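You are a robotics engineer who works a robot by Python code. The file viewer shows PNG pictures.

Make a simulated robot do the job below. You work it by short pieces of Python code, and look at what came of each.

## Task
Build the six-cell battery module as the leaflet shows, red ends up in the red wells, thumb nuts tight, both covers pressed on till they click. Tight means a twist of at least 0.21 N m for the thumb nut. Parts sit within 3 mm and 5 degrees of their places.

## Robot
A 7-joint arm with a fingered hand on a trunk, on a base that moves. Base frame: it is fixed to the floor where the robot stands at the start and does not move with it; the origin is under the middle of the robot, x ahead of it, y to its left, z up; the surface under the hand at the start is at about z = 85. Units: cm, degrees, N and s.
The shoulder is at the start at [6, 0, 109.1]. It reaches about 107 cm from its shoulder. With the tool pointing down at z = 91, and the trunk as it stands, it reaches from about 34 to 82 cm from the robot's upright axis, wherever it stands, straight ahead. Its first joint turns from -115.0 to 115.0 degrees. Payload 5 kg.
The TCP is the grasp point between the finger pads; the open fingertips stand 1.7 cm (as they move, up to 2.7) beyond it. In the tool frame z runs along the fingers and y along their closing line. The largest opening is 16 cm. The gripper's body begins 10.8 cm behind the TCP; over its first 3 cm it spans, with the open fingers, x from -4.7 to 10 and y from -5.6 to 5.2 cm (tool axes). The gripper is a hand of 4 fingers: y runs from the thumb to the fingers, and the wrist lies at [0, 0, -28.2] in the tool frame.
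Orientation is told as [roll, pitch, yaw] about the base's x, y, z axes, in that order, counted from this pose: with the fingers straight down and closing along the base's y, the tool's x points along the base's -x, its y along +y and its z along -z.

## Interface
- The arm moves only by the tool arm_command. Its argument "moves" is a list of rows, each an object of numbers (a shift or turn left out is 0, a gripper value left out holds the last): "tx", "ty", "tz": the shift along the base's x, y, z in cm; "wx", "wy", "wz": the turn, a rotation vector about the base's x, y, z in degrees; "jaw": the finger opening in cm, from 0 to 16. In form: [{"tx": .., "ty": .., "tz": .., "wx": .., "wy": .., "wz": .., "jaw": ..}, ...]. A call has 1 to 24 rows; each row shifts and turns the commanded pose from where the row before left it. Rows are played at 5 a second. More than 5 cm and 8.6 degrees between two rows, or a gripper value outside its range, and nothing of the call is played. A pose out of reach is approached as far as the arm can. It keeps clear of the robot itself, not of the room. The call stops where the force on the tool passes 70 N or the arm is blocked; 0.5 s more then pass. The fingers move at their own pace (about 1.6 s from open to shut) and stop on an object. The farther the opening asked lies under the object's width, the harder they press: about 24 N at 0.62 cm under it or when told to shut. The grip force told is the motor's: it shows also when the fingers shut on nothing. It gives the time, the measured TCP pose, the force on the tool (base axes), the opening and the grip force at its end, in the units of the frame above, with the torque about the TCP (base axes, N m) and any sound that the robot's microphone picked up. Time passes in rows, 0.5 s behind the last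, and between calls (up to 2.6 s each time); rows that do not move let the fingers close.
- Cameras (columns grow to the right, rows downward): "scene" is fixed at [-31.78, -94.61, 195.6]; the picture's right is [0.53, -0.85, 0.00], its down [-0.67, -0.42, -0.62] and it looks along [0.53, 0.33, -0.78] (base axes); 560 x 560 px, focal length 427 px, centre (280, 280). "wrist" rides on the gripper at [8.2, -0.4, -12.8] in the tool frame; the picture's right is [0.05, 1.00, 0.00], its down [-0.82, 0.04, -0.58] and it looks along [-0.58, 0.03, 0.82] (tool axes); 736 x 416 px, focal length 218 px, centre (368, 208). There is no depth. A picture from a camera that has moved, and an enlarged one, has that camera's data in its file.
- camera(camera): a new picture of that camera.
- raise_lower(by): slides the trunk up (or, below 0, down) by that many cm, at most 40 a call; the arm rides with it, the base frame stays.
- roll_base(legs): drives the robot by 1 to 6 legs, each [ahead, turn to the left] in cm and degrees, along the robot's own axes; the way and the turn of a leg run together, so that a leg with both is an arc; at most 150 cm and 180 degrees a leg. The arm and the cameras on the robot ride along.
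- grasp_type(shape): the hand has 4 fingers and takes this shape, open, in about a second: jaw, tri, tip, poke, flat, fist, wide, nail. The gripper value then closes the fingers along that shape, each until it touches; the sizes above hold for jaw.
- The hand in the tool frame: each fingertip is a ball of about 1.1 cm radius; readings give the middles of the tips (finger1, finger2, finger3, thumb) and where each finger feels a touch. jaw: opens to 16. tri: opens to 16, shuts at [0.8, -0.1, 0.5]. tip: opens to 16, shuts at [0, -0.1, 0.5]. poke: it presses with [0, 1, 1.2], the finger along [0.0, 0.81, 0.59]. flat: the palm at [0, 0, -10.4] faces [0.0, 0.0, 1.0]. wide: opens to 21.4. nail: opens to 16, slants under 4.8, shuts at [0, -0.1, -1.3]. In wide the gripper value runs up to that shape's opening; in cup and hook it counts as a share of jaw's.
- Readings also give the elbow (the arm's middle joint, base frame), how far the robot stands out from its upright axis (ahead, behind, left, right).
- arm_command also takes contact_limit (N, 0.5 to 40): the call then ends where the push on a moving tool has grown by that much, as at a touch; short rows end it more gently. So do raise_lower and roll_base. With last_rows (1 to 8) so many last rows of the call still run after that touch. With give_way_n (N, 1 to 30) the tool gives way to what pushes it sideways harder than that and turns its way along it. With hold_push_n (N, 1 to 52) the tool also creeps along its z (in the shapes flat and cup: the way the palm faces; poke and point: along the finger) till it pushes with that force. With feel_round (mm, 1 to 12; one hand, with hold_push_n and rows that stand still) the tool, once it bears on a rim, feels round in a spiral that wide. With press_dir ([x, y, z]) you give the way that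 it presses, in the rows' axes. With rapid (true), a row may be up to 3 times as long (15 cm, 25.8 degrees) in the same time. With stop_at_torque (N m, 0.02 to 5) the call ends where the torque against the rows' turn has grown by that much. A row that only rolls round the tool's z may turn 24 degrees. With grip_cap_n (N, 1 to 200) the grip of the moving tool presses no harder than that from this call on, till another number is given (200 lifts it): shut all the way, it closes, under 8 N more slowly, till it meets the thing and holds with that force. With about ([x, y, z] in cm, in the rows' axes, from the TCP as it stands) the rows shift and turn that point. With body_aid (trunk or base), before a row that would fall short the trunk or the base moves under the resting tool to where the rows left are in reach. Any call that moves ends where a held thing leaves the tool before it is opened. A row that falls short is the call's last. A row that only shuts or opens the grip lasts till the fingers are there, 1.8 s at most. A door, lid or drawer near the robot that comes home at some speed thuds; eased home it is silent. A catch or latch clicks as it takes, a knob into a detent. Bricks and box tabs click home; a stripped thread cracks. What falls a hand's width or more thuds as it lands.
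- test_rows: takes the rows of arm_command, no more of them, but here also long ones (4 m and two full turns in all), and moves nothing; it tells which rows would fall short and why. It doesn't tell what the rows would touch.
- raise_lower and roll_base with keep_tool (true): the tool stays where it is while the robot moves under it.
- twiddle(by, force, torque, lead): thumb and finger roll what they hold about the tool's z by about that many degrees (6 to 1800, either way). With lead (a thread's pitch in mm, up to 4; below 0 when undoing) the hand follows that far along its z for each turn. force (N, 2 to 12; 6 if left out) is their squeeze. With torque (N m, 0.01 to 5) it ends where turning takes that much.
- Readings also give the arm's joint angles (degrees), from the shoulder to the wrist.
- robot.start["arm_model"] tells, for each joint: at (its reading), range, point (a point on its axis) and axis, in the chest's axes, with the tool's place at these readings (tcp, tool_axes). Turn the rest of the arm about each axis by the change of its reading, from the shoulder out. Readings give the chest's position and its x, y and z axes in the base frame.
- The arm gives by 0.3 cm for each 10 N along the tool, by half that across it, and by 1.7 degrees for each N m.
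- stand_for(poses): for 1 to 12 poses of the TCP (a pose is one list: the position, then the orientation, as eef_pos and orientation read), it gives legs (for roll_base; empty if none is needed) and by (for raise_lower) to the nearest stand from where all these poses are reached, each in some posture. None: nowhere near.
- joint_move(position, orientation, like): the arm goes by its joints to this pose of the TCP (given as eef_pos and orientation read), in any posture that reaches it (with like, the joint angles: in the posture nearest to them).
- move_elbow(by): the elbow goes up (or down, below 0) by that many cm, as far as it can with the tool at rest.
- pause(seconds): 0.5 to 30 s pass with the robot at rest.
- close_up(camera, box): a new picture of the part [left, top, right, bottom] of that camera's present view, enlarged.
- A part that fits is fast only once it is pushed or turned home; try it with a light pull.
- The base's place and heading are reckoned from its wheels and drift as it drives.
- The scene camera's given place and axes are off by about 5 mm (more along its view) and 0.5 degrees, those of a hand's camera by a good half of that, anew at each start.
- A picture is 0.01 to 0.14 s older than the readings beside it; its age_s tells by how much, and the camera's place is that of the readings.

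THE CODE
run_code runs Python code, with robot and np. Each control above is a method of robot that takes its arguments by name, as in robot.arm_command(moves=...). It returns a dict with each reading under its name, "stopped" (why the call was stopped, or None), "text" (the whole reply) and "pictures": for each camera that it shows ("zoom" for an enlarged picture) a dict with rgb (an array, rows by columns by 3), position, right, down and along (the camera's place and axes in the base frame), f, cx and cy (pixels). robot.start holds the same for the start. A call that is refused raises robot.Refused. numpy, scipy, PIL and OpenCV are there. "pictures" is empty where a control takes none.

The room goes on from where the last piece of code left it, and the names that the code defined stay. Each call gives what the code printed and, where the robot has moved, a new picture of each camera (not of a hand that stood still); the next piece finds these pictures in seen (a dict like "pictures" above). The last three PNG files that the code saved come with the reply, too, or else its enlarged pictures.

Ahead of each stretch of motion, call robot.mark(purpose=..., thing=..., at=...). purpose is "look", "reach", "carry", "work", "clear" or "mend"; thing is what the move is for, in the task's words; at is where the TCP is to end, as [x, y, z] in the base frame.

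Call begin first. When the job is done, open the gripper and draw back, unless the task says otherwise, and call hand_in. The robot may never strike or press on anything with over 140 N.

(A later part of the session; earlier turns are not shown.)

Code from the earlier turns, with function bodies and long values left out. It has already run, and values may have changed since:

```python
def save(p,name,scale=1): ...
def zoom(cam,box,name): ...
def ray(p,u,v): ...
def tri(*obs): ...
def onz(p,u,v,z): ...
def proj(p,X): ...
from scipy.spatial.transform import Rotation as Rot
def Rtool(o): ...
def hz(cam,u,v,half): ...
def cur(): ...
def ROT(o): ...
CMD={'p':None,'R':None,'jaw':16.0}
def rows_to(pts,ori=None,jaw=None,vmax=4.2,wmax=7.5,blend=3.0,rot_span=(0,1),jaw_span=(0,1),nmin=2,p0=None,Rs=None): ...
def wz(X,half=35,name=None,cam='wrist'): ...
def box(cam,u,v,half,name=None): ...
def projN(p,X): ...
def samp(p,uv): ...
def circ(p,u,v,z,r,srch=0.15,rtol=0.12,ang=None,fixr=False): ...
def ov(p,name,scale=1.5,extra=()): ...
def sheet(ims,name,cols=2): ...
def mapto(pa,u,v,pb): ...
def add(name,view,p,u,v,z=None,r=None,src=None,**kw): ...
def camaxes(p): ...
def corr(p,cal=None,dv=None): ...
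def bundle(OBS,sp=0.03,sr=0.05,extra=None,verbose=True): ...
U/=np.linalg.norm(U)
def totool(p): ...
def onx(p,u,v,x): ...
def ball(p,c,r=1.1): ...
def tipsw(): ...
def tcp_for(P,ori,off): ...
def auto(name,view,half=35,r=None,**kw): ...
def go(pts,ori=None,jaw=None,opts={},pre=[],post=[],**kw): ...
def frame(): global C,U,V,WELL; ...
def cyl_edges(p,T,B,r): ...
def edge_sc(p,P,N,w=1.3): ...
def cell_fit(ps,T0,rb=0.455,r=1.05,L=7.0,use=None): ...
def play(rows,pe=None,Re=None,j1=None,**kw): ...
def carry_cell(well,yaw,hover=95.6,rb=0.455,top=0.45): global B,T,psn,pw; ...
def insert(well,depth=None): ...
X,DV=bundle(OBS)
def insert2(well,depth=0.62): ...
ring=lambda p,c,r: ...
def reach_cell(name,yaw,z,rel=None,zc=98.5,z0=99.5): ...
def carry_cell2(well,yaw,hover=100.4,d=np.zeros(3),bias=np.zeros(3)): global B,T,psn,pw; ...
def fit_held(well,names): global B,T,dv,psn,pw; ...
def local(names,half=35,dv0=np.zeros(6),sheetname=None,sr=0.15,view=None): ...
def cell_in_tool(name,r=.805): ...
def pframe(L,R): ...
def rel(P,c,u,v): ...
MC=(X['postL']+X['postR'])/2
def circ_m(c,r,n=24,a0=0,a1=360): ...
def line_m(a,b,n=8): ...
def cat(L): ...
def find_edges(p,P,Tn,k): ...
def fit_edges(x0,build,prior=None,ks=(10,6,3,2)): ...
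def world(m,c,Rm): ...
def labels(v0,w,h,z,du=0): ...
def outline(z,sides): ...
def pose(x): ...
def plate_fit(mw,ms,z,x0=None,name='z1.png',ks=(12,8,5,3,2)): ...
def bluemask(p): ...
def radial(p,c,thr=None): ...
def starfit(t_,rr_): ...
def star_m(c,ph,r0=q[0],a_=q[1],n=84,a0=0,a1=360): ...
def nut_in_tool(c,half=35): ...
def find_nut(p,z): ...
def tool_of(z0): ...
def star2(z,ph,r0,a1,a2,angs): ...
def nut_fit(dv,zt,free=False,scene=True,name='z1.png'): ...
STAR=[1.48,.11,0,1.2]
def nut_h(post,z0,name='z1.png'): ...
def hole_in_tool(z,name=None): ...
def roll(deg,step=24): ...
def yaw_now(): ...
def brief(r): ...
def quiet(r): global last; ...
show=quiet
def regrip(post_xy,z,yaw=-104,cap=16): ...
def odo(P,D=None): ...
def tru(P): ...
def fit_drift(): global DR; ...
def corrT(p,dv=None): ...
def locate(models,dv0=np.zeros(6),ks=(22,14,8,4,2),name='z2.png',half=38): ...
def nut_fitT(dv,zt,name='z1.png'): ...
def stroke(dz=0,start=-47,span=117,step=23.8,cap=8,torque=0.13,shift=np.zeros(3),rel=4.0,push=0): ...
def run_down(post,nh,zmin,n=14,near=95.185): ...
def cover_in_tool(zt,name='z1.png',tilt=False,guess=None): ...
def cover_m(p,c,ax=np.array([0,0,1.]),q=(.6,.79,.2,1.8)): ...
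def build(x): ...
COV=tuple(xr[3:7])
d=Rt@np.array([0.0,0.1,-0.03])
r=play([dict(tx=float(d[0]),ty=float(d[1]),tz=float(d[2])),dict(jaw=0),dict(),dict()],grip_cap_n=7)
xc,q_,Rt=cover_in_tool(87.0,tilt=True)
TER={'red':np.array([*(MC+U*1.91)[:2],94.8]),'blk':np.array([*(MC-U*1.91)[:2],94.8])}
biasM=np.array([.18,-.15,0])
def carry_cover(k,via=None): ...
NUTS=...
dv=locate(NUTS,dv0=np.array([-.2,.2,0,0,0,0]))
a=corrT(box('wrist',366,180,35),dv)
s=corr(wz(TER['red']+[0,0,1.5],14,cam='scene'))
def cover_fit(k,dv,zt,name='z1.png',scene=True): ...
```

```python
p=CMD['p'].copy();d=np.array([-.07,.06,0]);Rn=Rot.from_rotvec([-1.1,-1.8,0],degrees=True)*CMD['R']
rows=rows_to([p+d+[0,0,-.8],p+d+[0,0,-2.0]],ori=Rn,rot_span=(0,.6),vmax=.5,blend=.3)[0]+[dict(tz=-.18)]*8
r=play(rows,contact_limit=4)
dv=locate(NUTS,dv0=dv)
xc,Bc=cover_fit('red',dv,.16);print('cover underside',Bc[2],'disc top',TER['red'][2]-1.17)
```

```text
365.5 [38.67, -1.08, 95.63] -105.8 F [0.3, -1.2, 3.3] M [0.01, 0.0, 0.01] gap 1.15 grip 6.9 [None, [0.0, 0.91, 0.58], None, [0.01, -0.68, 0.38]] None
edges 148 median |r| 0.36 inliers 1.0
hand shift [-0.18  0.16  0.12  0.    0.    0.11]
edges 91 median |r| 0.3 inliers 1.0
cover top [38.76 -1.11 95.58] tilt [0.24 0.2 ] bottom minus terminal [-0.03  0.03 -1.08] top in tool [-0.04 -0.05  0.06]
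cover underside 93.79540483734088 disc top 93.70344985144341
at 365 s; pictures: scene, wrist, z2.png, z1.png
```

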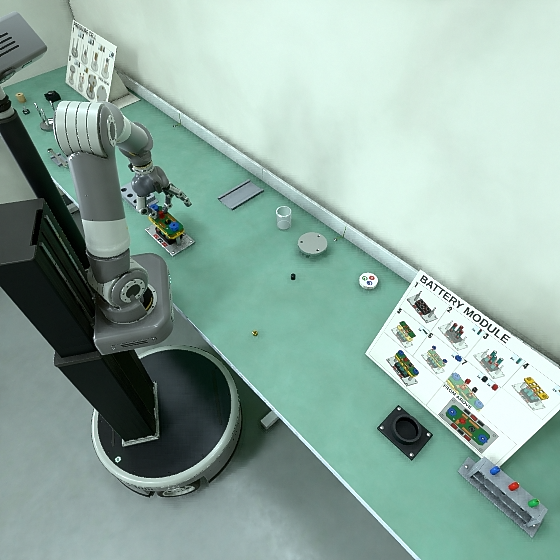

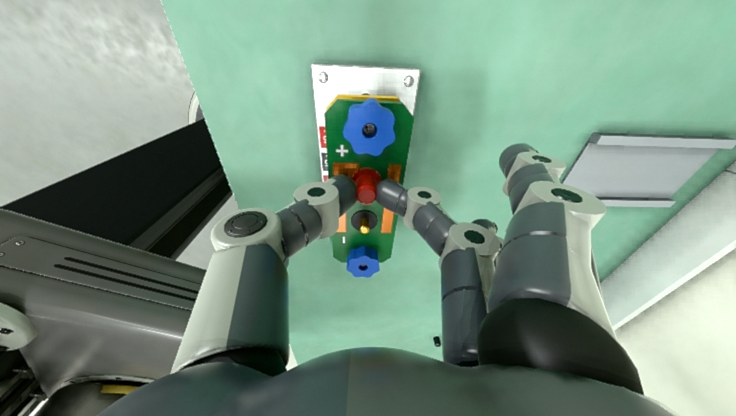

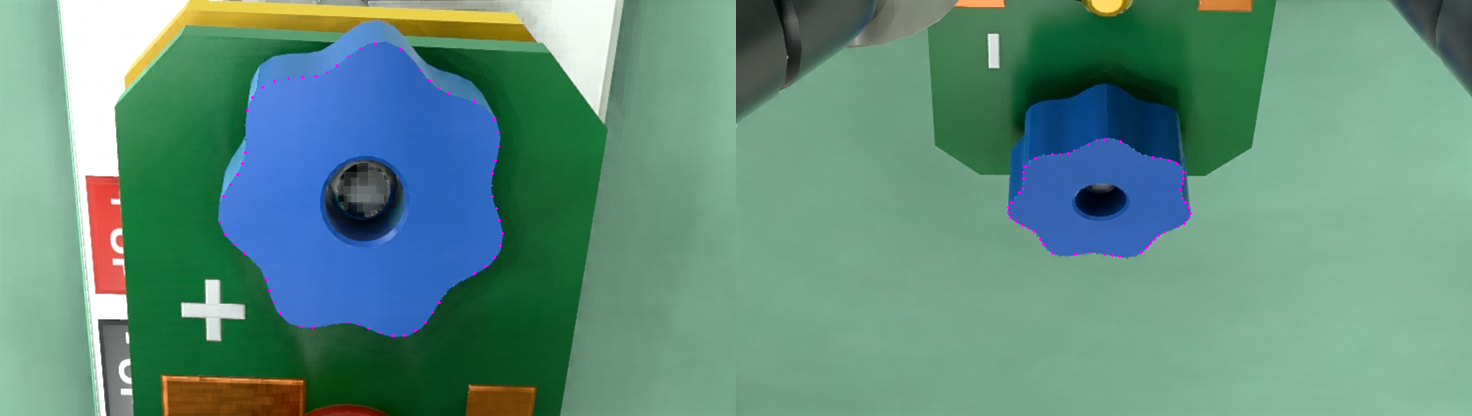

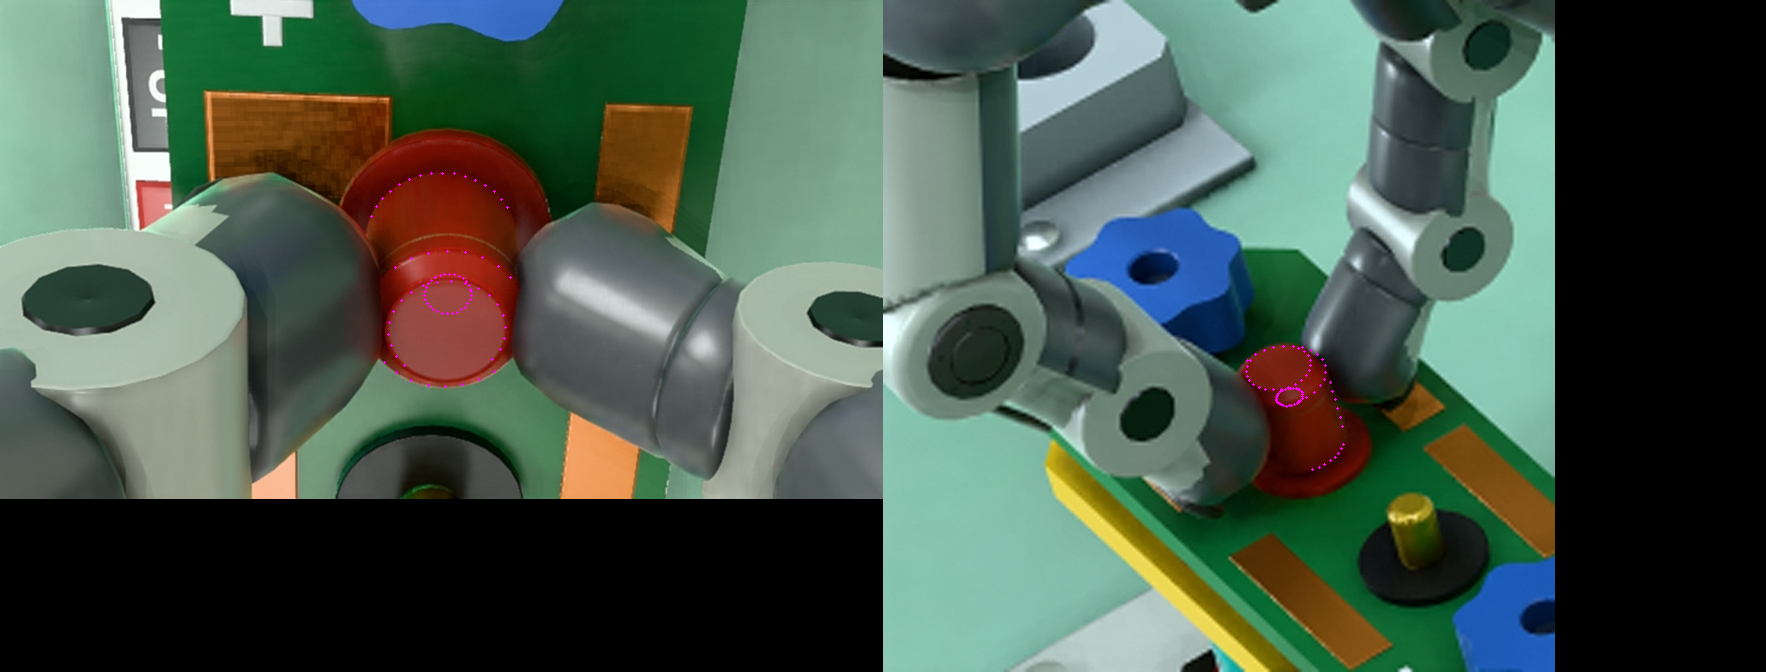

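```python
import inspect
print(last['text'])
print(CMD)
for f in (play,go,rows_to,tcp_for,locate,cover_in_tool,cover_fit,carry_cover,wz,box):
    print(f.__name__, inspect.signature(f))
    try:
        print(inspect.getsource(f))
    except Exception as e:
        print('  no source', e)
p=robot.camera(camera='wrist')
from PIL import Image
Image.fromarray(p['pictures']['wrist']['rgb']).save('w.png')
```

```text
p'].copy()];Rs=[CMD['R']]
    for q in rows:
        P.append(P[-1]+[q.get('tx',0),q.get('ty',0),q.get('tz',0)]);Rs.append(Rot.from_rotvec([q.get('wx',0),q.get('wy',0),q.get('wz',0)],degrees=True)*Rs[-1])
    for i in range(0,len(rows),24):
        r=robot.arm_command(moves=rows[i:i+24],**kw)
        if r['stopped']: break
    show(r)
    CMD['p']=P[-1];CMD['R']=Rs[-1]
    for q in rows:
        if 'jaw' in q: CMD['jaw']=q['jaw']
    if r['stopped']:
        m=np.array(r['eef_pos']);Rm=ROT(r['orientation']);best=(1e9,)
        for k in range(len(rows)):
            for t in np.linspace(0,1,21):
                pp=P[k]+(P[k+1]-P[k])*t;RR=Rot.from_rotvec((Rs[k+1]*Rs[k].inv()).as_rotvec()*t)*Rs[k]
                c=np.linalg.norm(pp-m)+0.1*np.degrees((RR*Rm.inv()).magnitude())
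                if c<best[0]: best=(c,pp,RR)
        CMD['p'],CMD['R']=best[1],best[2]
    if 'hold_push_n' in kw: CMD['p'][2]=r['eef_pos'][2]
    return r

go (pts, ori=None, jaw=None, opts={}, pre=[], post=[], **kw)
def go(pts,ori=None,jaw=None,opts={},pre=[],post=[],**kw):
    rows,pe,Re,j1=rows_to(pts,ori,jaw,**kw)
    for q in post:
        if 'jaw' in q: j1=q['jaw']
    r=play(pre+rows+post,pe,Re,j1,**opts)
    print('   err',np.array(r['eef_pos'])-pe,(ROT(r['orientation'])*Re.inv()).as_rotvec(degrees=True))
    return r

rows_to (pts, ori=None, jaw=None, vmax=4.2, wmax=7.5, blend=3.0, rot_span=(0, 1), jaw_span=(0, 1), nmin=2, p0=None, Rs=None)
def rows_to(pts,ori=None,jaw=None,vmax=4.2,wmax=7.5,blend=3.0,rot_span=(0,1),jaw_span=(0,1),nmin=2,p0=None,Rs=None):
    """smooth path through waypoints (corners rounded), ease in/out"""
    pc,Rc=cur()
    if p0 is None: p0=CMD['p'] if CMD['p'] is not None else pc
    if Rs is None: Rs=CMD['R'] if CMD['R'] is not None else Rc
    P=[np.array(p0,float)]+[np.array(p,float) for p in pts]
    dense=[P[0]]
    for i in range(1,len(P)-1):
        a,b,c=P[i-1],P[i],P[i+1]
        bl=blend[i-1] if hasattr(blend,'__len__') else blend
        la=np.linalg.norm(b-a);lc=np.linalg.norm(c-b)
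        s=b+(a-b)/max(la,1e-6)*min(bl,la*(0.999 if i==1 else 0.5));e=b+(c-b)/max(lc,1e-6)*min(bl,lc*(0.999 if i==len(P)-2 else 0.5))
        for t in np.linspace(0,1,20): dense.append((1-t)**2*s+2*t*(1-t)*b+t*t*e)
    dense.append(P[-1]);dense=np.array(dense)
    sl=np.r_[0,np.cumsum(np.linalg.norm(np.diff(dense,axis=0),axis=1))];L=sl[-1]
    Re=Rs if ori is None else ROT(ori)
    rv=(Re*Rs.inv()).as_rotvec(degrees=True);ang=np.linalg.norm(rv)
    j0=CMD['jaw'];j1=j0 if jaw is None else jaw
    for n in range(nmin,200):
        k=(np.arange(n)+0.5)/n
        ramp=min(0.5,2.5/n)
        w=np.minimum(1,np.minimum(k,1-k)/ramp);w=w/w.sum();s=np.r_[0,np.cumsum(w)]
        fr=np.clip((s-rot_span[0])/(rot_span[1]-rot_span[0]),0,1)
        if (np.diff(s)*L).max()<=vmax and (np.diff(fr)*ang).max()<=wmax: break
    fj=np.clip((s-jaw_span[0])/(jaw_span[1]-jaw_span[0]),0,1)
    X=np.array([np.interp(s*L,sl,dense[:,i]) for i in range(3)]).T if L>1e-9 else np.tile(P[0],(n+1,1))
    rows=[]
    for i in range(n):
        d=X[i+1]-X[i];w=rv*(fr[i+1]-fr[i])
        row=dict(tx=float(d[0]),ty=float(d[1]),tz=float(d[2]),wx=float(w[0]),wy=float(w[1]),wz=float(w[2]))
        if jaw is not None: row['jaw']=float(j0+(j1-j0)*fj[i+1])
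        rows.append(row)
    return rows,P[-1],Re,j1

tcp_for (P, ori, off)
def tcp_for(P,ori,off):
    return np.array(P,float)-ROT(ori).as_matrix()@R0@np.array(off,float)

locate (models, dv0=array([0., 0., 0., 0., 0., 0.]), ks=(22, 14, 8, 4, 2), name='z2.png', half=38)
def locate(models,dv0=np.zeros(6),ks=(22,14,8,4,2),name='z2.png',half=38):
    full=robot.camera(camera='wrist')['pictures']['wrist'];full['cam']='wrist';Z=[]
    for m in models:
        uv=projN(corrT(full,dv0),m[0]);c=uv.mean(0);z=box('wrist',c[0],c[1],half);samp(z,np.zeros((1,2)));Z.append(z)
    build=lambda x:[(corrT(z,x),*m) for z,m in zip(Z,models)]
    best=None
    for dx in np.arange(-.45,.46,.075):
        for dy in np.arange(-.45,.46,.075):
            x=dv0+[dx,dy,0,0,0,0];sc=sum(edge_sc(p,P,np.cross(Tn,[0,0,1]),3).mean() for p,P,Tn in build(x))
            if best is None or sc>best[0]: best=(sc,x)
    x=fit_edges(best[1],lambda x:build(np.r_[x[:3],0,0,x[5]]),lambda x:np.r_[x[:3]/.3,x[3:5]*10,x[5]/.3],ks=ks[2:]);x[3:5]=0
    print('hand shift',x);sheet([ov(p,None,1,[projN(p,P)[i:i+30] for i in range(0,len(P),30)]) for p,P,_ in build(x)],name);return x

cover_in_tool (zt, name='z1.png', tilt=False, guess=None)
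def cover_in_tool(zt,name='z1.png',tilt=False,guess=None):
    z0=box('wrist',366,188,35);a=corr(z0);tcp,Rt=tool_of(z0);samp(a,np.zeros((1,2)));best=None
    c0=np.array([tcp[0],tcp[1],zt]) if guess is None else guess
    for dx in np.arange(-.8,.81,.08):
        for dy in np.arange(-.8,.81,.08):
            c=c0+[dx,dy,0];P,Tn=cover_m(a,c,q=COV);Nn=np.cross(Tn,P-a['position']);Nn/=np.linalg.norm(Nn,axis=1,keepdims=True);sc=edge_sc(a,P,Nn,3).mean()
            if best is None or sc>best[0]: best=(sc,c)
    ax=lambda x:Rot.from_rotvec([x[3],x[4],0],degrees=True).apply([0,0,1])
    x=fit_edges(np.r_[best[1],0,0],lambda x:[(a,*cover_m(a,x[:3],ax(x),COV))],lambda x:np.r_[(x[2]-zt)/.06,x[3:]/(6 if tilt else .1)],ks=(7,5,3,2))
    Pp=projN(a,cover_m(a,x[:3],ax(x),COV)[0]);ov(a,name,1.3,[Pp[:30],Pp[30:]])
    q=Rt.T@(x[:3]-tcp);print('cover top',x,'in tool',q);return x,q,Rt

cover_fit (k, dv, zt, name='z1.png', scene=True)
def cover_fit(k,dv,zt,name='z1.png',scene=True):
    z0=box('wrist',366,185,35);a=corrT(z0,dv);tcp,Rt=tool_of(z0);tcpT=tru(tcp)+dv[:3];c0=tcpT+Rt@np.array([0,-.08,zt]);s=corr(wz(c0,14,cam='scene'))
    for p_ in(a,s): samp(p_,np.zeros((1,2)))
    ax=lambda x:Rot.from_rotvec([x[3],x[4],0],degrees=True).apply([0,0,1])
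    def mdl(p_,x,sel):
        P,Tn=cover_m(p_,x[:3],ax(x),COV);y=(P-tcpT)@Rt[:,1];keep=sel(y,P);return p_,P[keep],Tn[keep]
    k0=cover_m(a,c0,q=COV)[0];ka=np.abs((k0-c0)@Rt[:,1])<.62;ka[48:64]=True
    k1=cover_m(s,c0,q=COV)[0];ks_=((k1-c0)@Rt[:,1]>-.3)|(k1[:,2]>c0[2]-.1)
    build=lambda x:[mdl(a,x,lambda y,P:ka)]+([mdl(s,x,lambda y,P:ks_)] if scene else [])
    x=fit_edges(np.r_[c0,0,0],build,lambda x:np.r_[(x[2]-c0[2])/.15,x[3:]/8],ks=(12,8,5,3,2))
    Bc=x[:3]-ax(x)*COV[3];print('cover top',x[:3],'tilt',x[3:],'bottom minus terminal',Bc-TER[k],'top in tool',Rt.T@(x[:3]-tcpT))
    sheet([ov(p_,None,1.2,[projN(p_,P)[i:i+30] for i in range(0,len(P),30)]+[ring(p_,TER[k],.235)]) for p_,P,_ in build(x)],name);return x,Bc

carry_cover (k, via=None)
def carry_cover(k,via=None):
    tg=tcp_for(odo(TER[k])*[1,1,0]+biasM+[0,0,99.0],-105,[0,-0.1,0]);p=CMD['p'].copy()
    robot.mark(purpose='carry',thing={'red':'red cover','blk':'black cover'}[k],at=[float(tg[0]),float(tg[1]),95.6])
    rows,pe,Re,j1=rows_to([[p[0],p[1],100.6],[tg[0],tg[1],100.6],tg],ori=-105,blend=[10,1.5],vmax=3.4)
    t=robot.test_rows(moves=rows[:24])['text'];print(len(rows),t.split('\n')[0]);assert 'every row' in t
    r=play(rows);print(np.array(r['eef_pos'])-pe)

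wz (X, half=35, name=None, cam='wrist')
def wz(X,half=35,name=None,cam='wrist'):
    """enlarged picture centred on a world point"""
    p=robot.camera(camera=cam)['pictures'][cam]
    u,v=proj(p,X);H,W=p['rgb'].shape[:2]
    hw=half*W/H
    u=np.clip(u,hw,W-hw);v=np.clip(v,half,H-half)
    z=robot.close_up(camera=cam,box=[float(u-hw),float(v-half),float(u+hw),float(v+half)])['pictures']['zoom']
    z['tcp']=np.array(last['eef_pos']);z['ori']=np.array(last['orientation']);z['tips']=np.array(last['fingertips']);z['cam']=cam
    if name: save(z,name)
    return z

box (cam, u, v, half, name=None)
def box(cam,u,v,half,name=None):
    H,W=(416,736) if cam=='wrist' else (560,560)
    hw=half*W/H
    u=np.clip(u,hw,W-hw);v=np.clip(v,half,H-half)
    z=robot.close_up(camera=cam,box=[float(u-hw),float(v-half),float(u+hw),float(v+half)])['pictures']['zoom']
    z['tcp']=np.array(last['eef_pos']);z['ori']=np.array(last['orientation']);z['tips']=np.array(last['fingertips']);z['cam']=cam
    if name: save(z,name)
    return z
at 365 s; pictures: w.png
```

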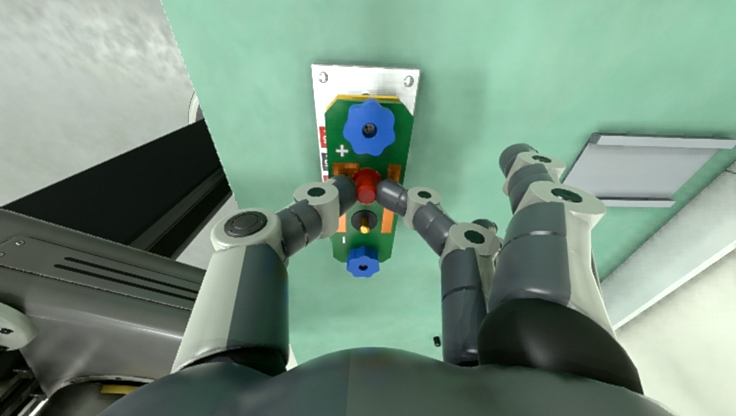

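```python
print(last['text'][:1500])
print(CMD['p'],CMD['jaw'])
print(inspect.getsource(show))
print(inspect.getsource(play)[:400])
x,Bc=cover_fit('red',dv,.12)
```

```text
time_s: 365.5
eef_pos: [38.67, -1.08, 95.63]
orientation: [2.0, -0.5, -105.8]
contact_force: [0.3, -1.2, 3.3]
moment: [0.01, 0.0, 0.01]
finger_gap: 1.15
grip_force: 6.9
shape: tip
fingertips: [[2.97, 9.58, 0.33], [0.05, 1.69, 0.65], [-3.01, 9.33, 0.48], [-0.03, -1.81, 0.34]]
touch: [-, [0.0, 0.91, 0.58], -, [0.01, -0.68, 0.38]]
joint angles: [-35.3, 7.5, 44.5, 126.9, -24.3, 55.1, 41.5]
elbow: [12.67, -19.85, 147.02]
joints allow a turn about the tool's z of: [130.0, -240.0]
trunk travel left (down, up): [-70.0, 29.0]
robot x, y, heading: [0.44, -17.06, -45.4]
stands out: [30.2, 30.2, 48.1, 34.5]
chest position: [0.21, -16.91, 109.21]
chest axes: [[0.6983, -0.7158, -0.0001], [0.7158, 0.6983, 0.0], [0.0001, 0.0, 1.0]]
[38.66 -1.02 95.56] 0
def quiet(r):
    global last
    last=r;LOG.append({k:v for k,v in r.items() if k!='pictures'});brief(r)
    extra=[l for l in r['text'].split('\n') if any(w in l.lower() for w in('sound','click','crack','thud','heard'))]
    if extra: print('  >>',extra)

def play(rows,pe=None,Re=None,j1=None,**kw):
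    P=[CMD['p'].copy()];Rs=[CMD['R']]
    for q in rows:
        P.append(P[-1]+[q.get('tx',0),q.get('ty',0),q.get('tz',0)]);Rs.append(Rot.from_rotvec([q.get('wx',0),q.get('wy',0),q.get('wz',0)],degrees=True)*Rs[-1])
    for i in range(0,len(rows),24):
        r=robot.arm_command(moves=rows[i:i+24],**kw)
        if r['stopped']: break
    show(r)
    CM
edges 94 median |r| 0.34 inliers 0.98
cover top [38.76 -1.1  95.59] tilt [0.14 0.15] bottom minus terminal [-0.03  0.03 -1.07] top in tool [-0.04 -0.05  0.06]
at 365 s; pictures: z1.png
```

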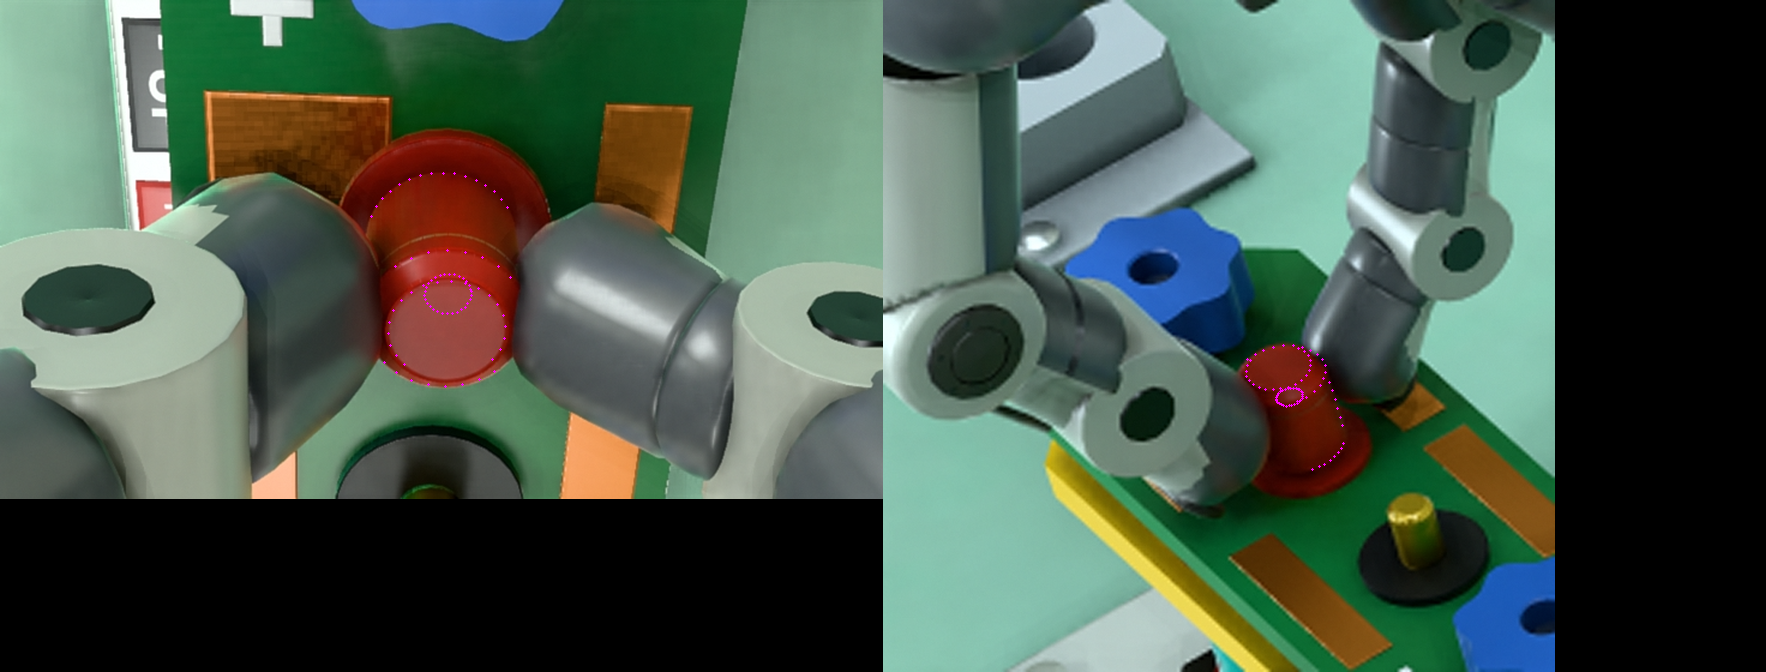

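```python
robot.mark(purpose='work',thing='red cover',at=[38.67,-1.05,95.4])
rows=[dict(jaw=0)]+[dict(tz=-0.1,jaw=0) for _ in range(5)]
r=play(rows,grip_cap_n=16,contact_limit=14)
print(r['text'][:700])
x,Bc=cover_fit('red',dv,.12)
```

```text
367.0 [38.6, -1.05, 95.34] -105.8 F [0.9, 0.4, 9.6] M [-0.03, 0.0, 0.0] gap 1.25 grip 16.0 [None, [0.03, 0.86, 0.47], None, [-0.01, -0.68, 0.42]] None
  >> ['heard: snap']
time_s: 367.0
eef_pos: [38.6, -1.05, 95.34]
orientation: [2.0, -0.5, -105.8]
contact_force: [0.9, 0.4, 9.6]
moment: [-0.03, 0.0, 0.0]
finger_gap: 1.25
grip_force: 16.0
shape: tip
fingertips: [[3.05, 9.49, 0.48], [-0.01, 1.59, 0.63], [-2.98, 9.53, 0.4], [0.01, -1.71, 0.25]]
touch: [-, [0.03, 0.86, 0.47], -, [-0.01, -0.68, 0.42]]
joint angles: [-35.4, 7.8, 44.5, 127.2, -24.5, 54.5, 42.0]
elbow: [12.87, -20.13, 147.25]
joints allow a turn about the tool's z of: [130.0, -240.0]
trunk travel left (down, up): [-70.0, 29.0]
robot x, y, heading: [0.44, -17.06, -45.4]
stands out: [30.2, 30.2, 48.0, 34.5]
chest position: [0.21, -16.91, 109.2]
chest axes: [[0.6984, -0.7157, -0.0001], [0.7157, 0.6984, 0
edges 84 median |r| 0.36 inliers 0.99
cover top [38.79 -1.15 95.51] tilt [0.7  0.04] bottom minus terminal [-0.   -0.   -1.15] top in tool [-0.04 -0.03 -0.09]
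at 367 s; pictures: scene, wrist, z1.png
```

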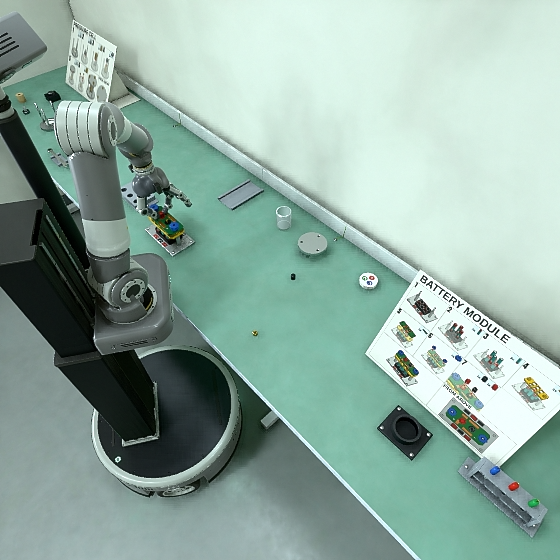

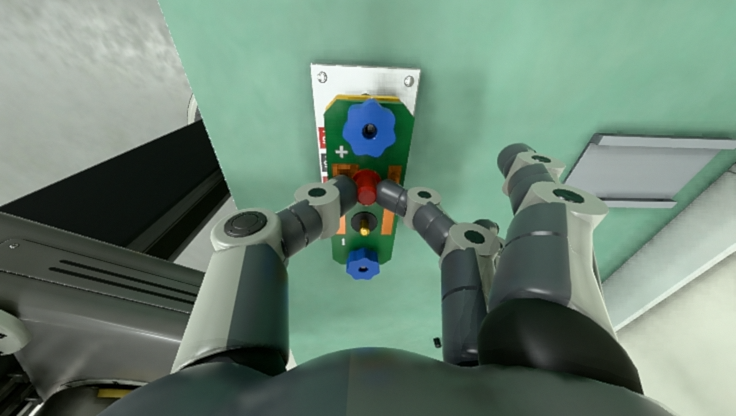

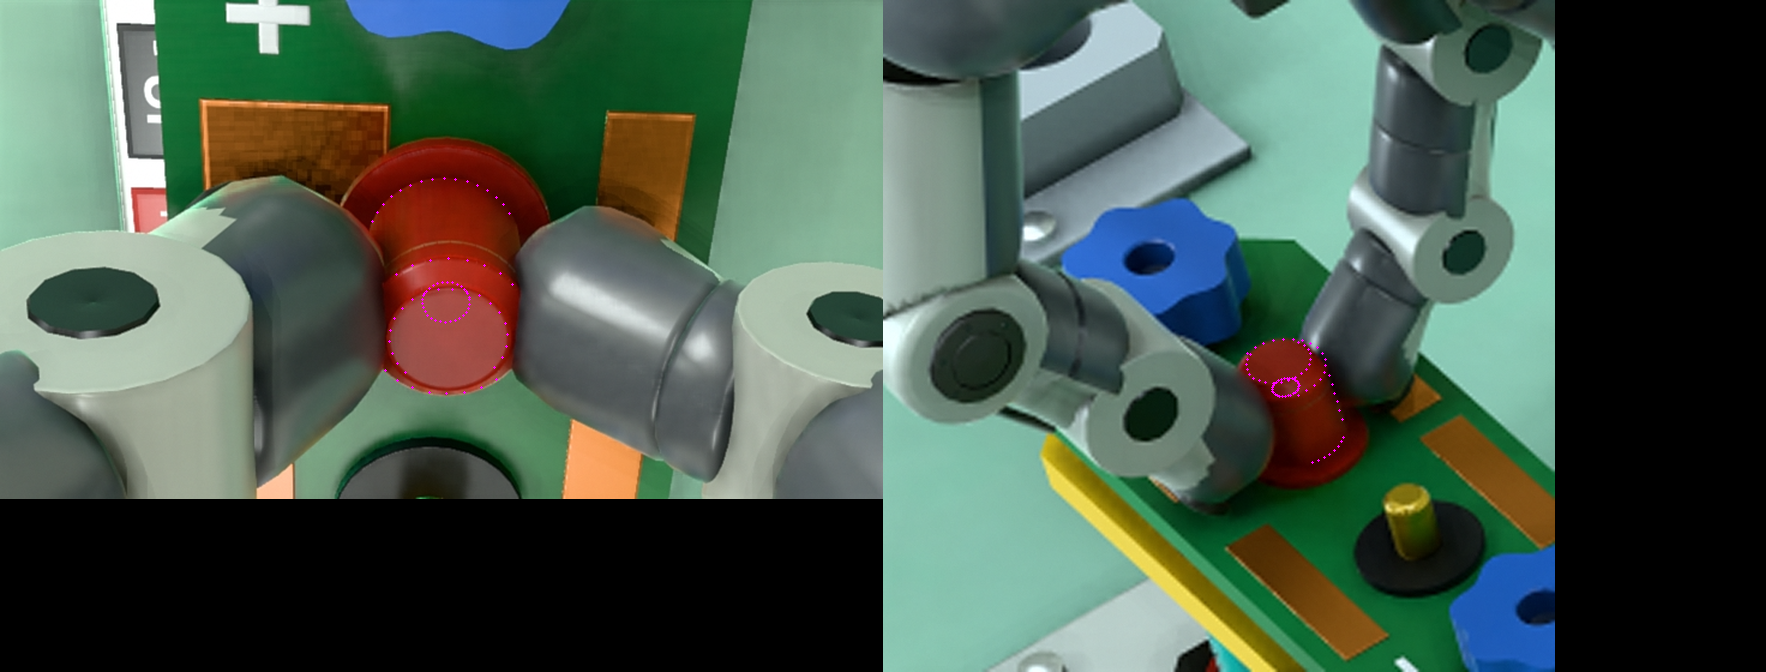

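```python
robot.mark(purpose='work',thing='red cover',at=[38.65,-1.05,95.5])
rows=[dict(tz=0.15) for _ in range(3)]+[dict(tz=0)]*3
r=play(rows)
print(r['text'][:400], CMD['p'])
x,Bc=cover_fit('red',dv,.0)
```

```text
368.2 [38.7, -0.98, 95.48] -105.7 F [-0.8, -0.8, -0.5] M [0.04, -0.01, -0.03] gap 1.27 grip 16.1 [None, [0.15, 0.92, 0.48], None, [0.0, -0.71, 0.33]] None
time_s: 368.2
eef_pos: [38.7, -0.98, 95.48]
orientation: [1.9, -0.4, -105.7]
contact_force: [-0.8, -0.8, -0.5]
mean force: [0.03, -0.56, -1.02]
moment: [0.04, -0.01, -0.03]
finger_gap: 1.27
grip_force: 16.1
shape: tip
fingertips: [[3.05, 9.49, 0.48], [-0.01, 1.59, 0.63], [-2.98, 9.53, 0.4], [-0.03, -1.68, 0.46]]
touch: [-, [0.15, 0.92, 0.48], -, [0.0, -0.71, 0.33]]
joint angles: [-35.3, 7.6, 44.5, [38.66 -1.02 95.51]
edges 70 median |r| 0.29 inliers 1.0
cover top [38.86 -1.2  95.51] tilt [0.85 0.  ] bottom minus terminal [ 0.08 -0.05 -1.16] top in tool [-0.03 -0.05  0.06]
at 368 s; pictures: scene, wrist, z1.png
```

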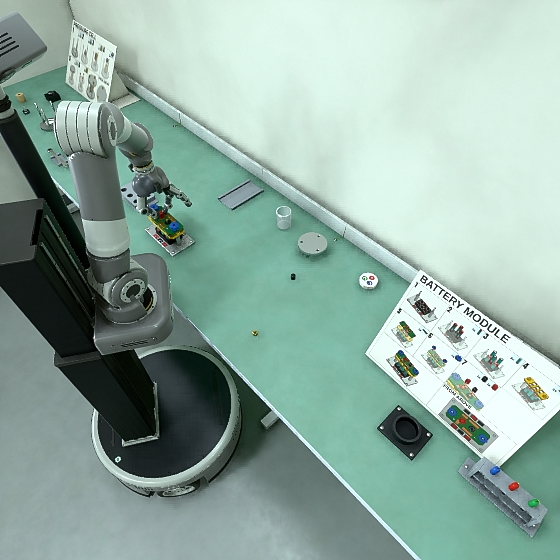

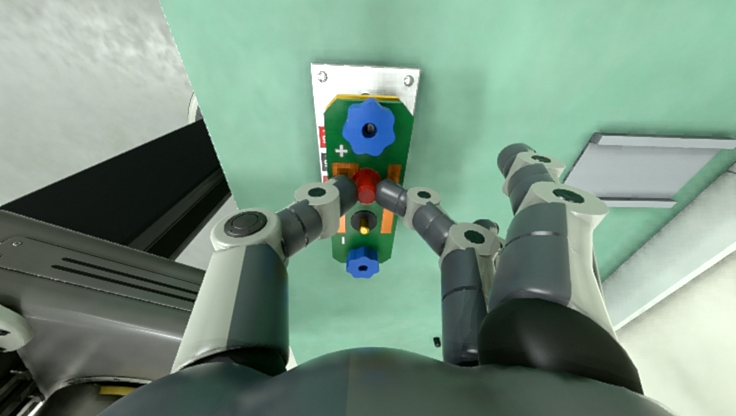

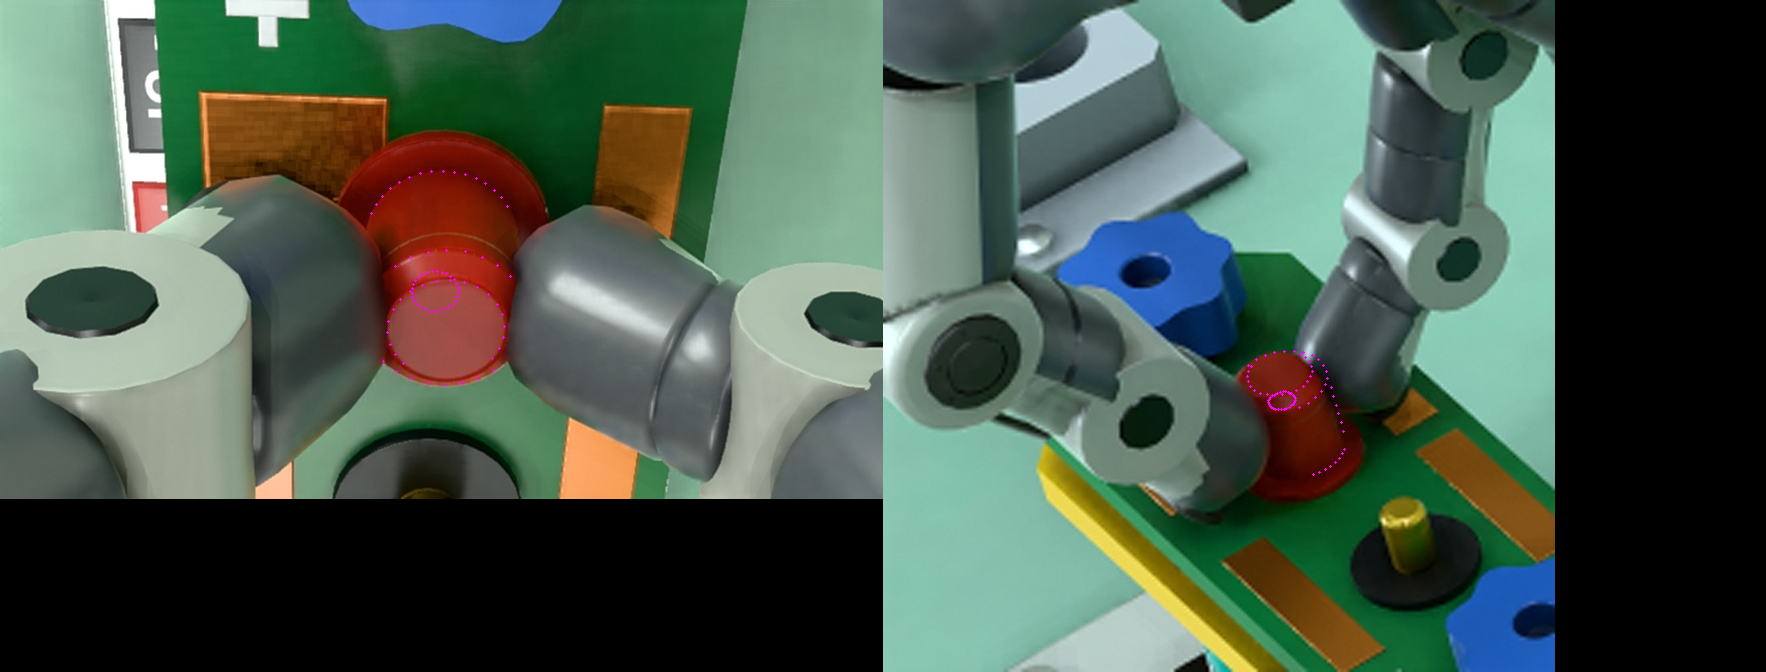

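```python
r=play([dict(tz=0.12)]+[dict(tz=0)]*3)
print(r['text'][:200], CMD['p'])
x,Bc=cover_fit('red',dv,.1,name='z1.png')
print(X['blkc'],X.get('redc'))
s=corr(wz(X['blkc']-[0,0,.9],12,cam='scene'))
w=corrT(wz(odo(X['blkc']-[0,0,.9]),20),dv)
ims=[]
for p_ in (s,w):
    P=cover_m(p_,X['blkc'],q=COV)[0];Pp=projN(p_,P);ims.append(ov(p_,None,1,[Pp[:30],Pp[30:]]))
sheet(ims,'z2.png')
```

```text
369.1 [38.68, -1.0, 95.5] -105.6 F [1.3, 1.3, -1.8] M [-0.04, -0.05, 0.04] gap 1.26 grip 15.9 [None, [0.02, 0.92, 0.64], None, [0.12, -0.69, 0.45]] None
time_s: 369.1
eef_pos: [38.68, -1.0, 95.5]
orientation: [2.0, -0.4, -105.6]
contact_force: [1.3, 1.3, -1.8]
mean force: [1.37, 0.49, -2.32]
moment: [-0.04, -0.05, 0.04]
finger_gap: 1.26
grip_force: 15 [38.66 -1.02 95.63]
edges 72 median |r| 0.32 inliers 0.97
cover top [38.86 -1.18 95.52] tilt [0.87 0.05] bottom minus terminal [ 0.08 -0.03 -1.14] top in tool [-0.   -0.05  0.07]
[ 45.14 -50.49  86.89] [58.74 14.78 86.87]
at 369 s; pictures: scene, wrist, z1.png, z2.png
```

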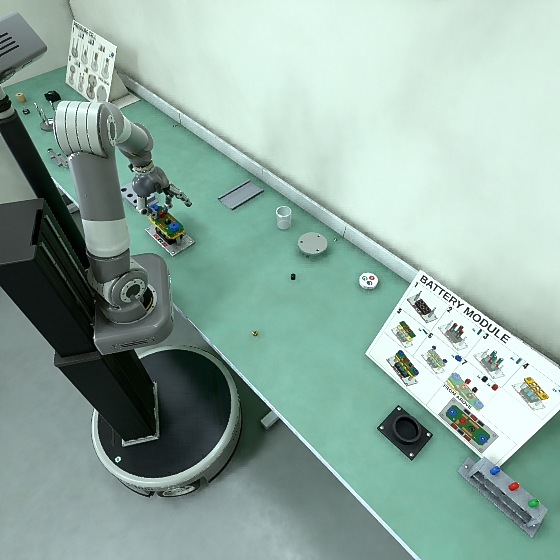

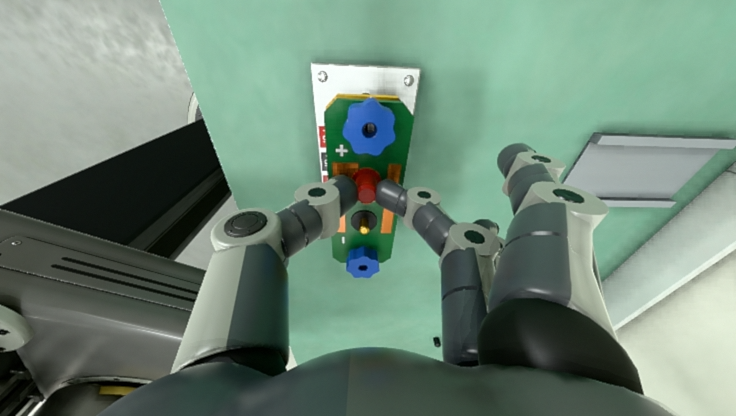

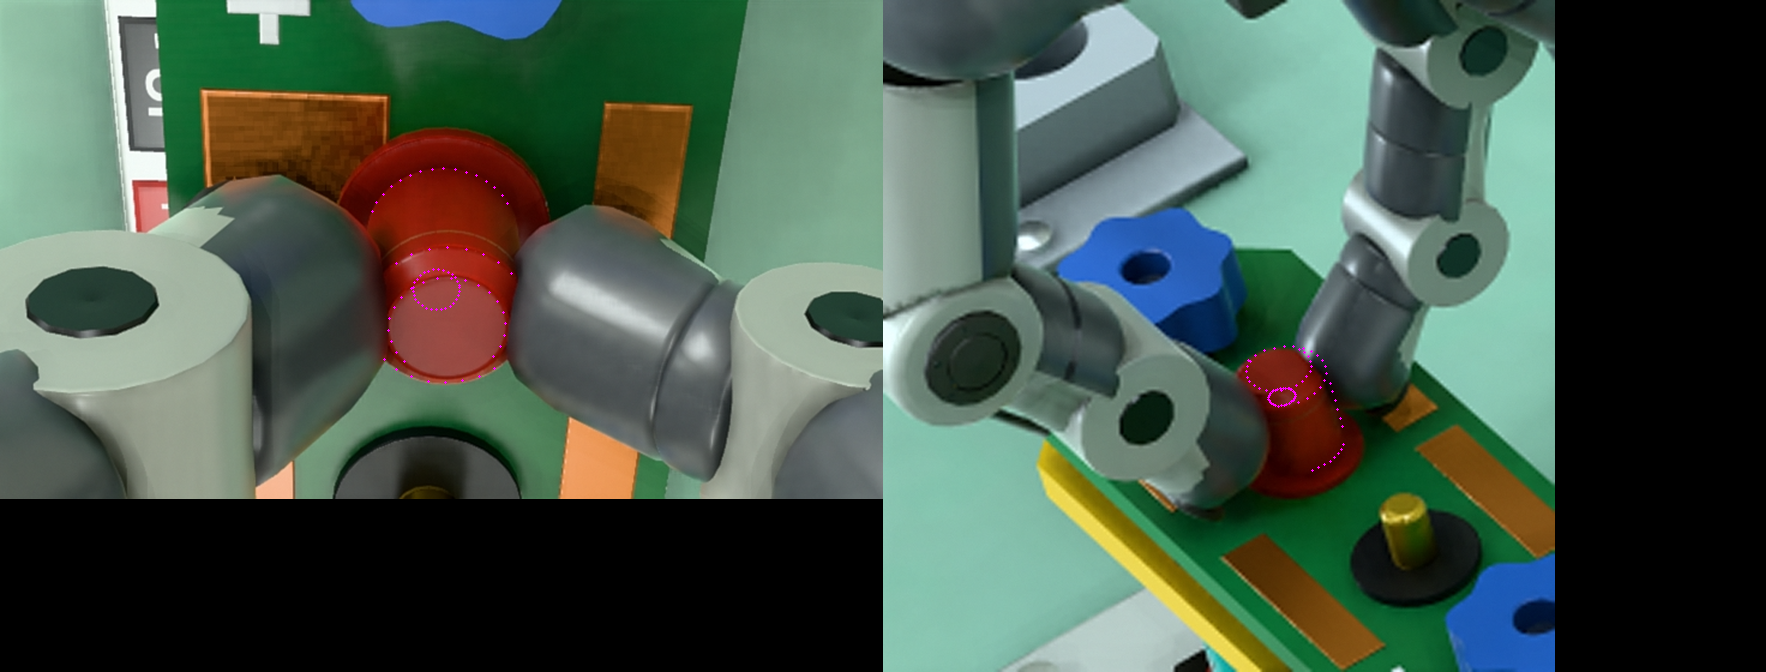

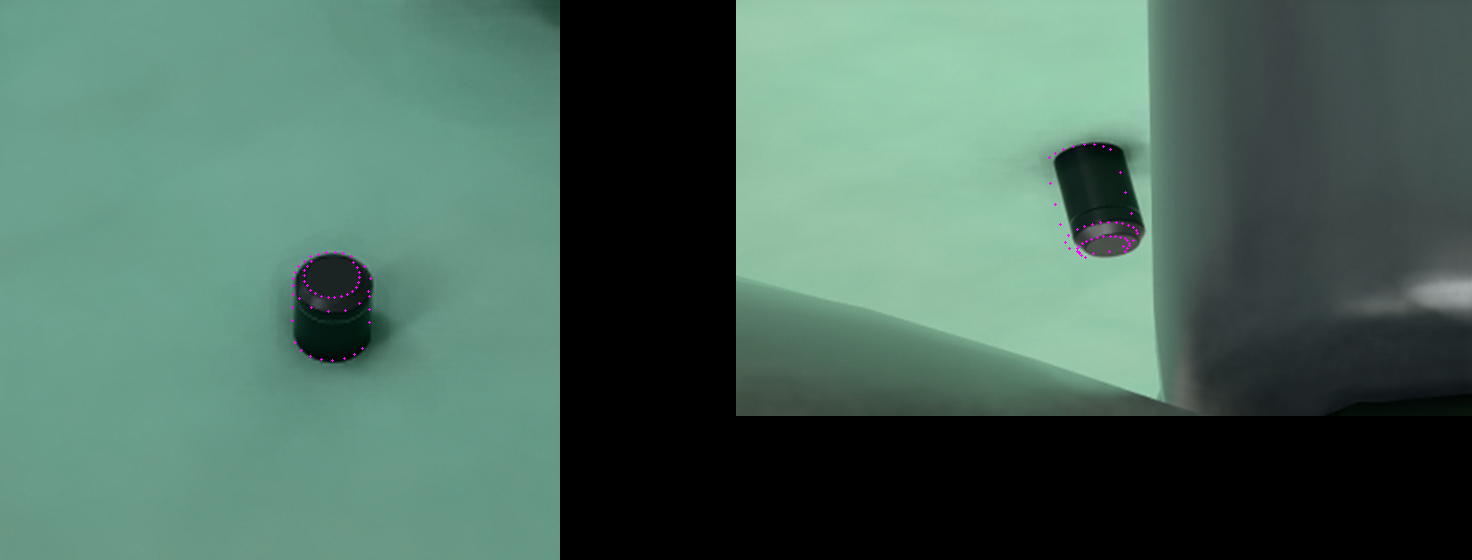

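```python
s=robot.camera(camera='scene')['pictures']['scene'];s['cam']='scene';sc=corr(s)
def onz(p,u,v,z):
    d=np.array(p['along'])+np.array(p['right'])*(u-p['cx'])/p['f']+np.array(p['down'])*(v-p['cy'])/p['f']
    o=np.array(p['position']);return o+d*(z-o[2])/d[2]
for n,(u,v) in dict(discL=(298,247),discB=(313,259),discR=(328,246),cup=(284,228),brass=(255,334),cov=(293,279)).items(): print(n,onz(sc,u,v,85.1))
tgB=tcp_for(odo(X['blkc'])*[1,1,0]+[0,0,89.6],-105,[0,-0.1,0]);print(tgB)
p=CMD['p'].copy()
rowsB,peB,ReB,jB=rows_to([[p[0],p[1],101.5],[p[0]+2,p[1]-16,101],[tgB[0],tgB[1]+2,95],tgB],ori=-105,blend=[3.0,10,4],vmax=4.2)
print(len(rowsB));print(robot.test_rows(moves=rowsB[:24])['text'])
P=np.cumsum([[q['tx'],q['ty'],q['tz']] for q in rowsB],0)+p;print(P)
z=box('scene',300,260,50,'z1.png')
```

```text
discL [ 58.11 -44.74  85.1 ]
discB [ 56.   -51.96  85.1 ]
discR [ 64.06 -53.46  85.1 ]
cup [ 63.54 -35.59  85.1 ]
brass [ 20.82 -51.85  85.1 ]
cov [ 44.89 -50.66  85.1 ]
[ 44.61 -50.35  89.6 ]
17
every row is in reach
fingertips at the last pose, as now bent (base frame): [[54.5, -50.0, 89.0], [46.1, -50.8, 88.9], [52.9, -55.8, 89.1], [43.0, -49.9, 89.1]]
[[ 38.66  -1.02  96.42]
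 [ 38.66  -1.03  98.81]
 [ 38.96  -3.46 101.4 ]
 [ 39.45  -7.4  101.3 ]
 [ 39.95 -11.34 101.15]
 [ 40.44 -15.27 100.83]
 [ 40.93 -19.18 100.38]
 [ 41.42 -23.08  99.79]
 [ 41.91 -26.96  99.1 ]
 [ 42.4  -30.84  98.35]
 [ 42.89 -34.71  97.61]
 [ 43.38 -38.58  96.87]
 [ 43.87 -42.45  96.13]
 [ 44.34 -46.27  95.17]
 [ 44.59 -49.14  92.53]
 [ 44.61 -50.08  90.35]
 [ 44.61 -50.35  89.6 ]]
at 369 s; pictures: scene, wrist, z1.png
```

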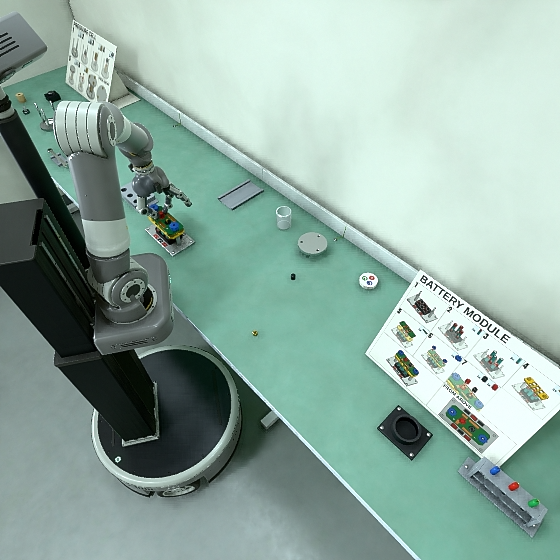

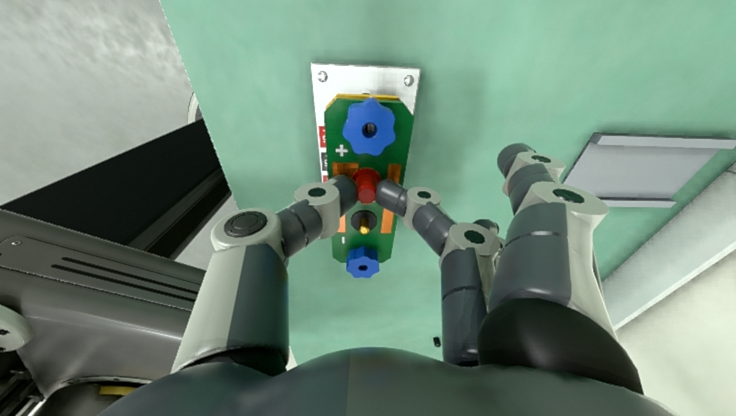

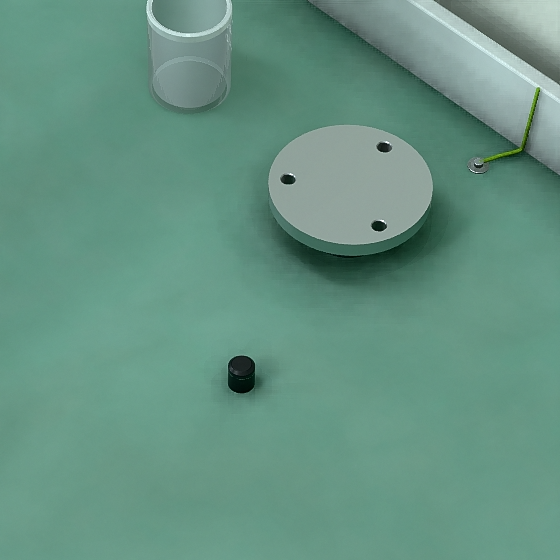

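```python
zc=corr(z)
for h in (86.5,88,89.5,91):
    pts=np.array([onz(zc,u,v,h) for u,v in [(268,186),(433,186),(352,125),(350,245)]])
    print(h,pts[:,:2].mean(0),np.linalg.norm(pts[0]-pts[1])/2,np.linalg.norm(pts[2]-pts[3])/2)
print('foot',onz(zc,350,257,85.1))
yawB=-155
tgB=tcp_for(odo(X['blkc'])*[1,1,0]+[0,0,89.6],yawB,[0,-0.1,0]);print(tgB)
p=CMD['p'].copy()
rowsB,peB,ReB,jB=rows_to([[p[0],p[1],101.5],[p[0]+2,p[1]-16,101],[tgB[0],tgB[1]+2,95],tgB],ori=yawB,blend=[3.0,10,4],vmax=4.2,rot_span=(.12,.8))
print(len(rowsB));print(robot.test_rows(moves=rowsB[:24])['text'])
```

```text
86.5 [ 61.29 -48.75] 5.140018077167793 5.13549761698023
88 [ 60.02 -49.38] 5.069272336519471 5.064814094654738
89.5 [ 58.75 -50.01] 4.998526595871156 4.994130572329255
91 [ 57.47 -50.64] 4.927780855222845 4.923447050003755
foot [ 57.15 -51.12  85.1 ]
[ 44.56 -50.42  89.6 ]
17
every row is in reach
fingertips at the last pose, as now bent (base frame): [[51.2, -57.9, 89.0], [45.2, -51.9, 88.9], [45.7, -60.3, 89.1], [43.8, -48.9, 89.1]]
at 369 s; pictures: scene, wrist
```

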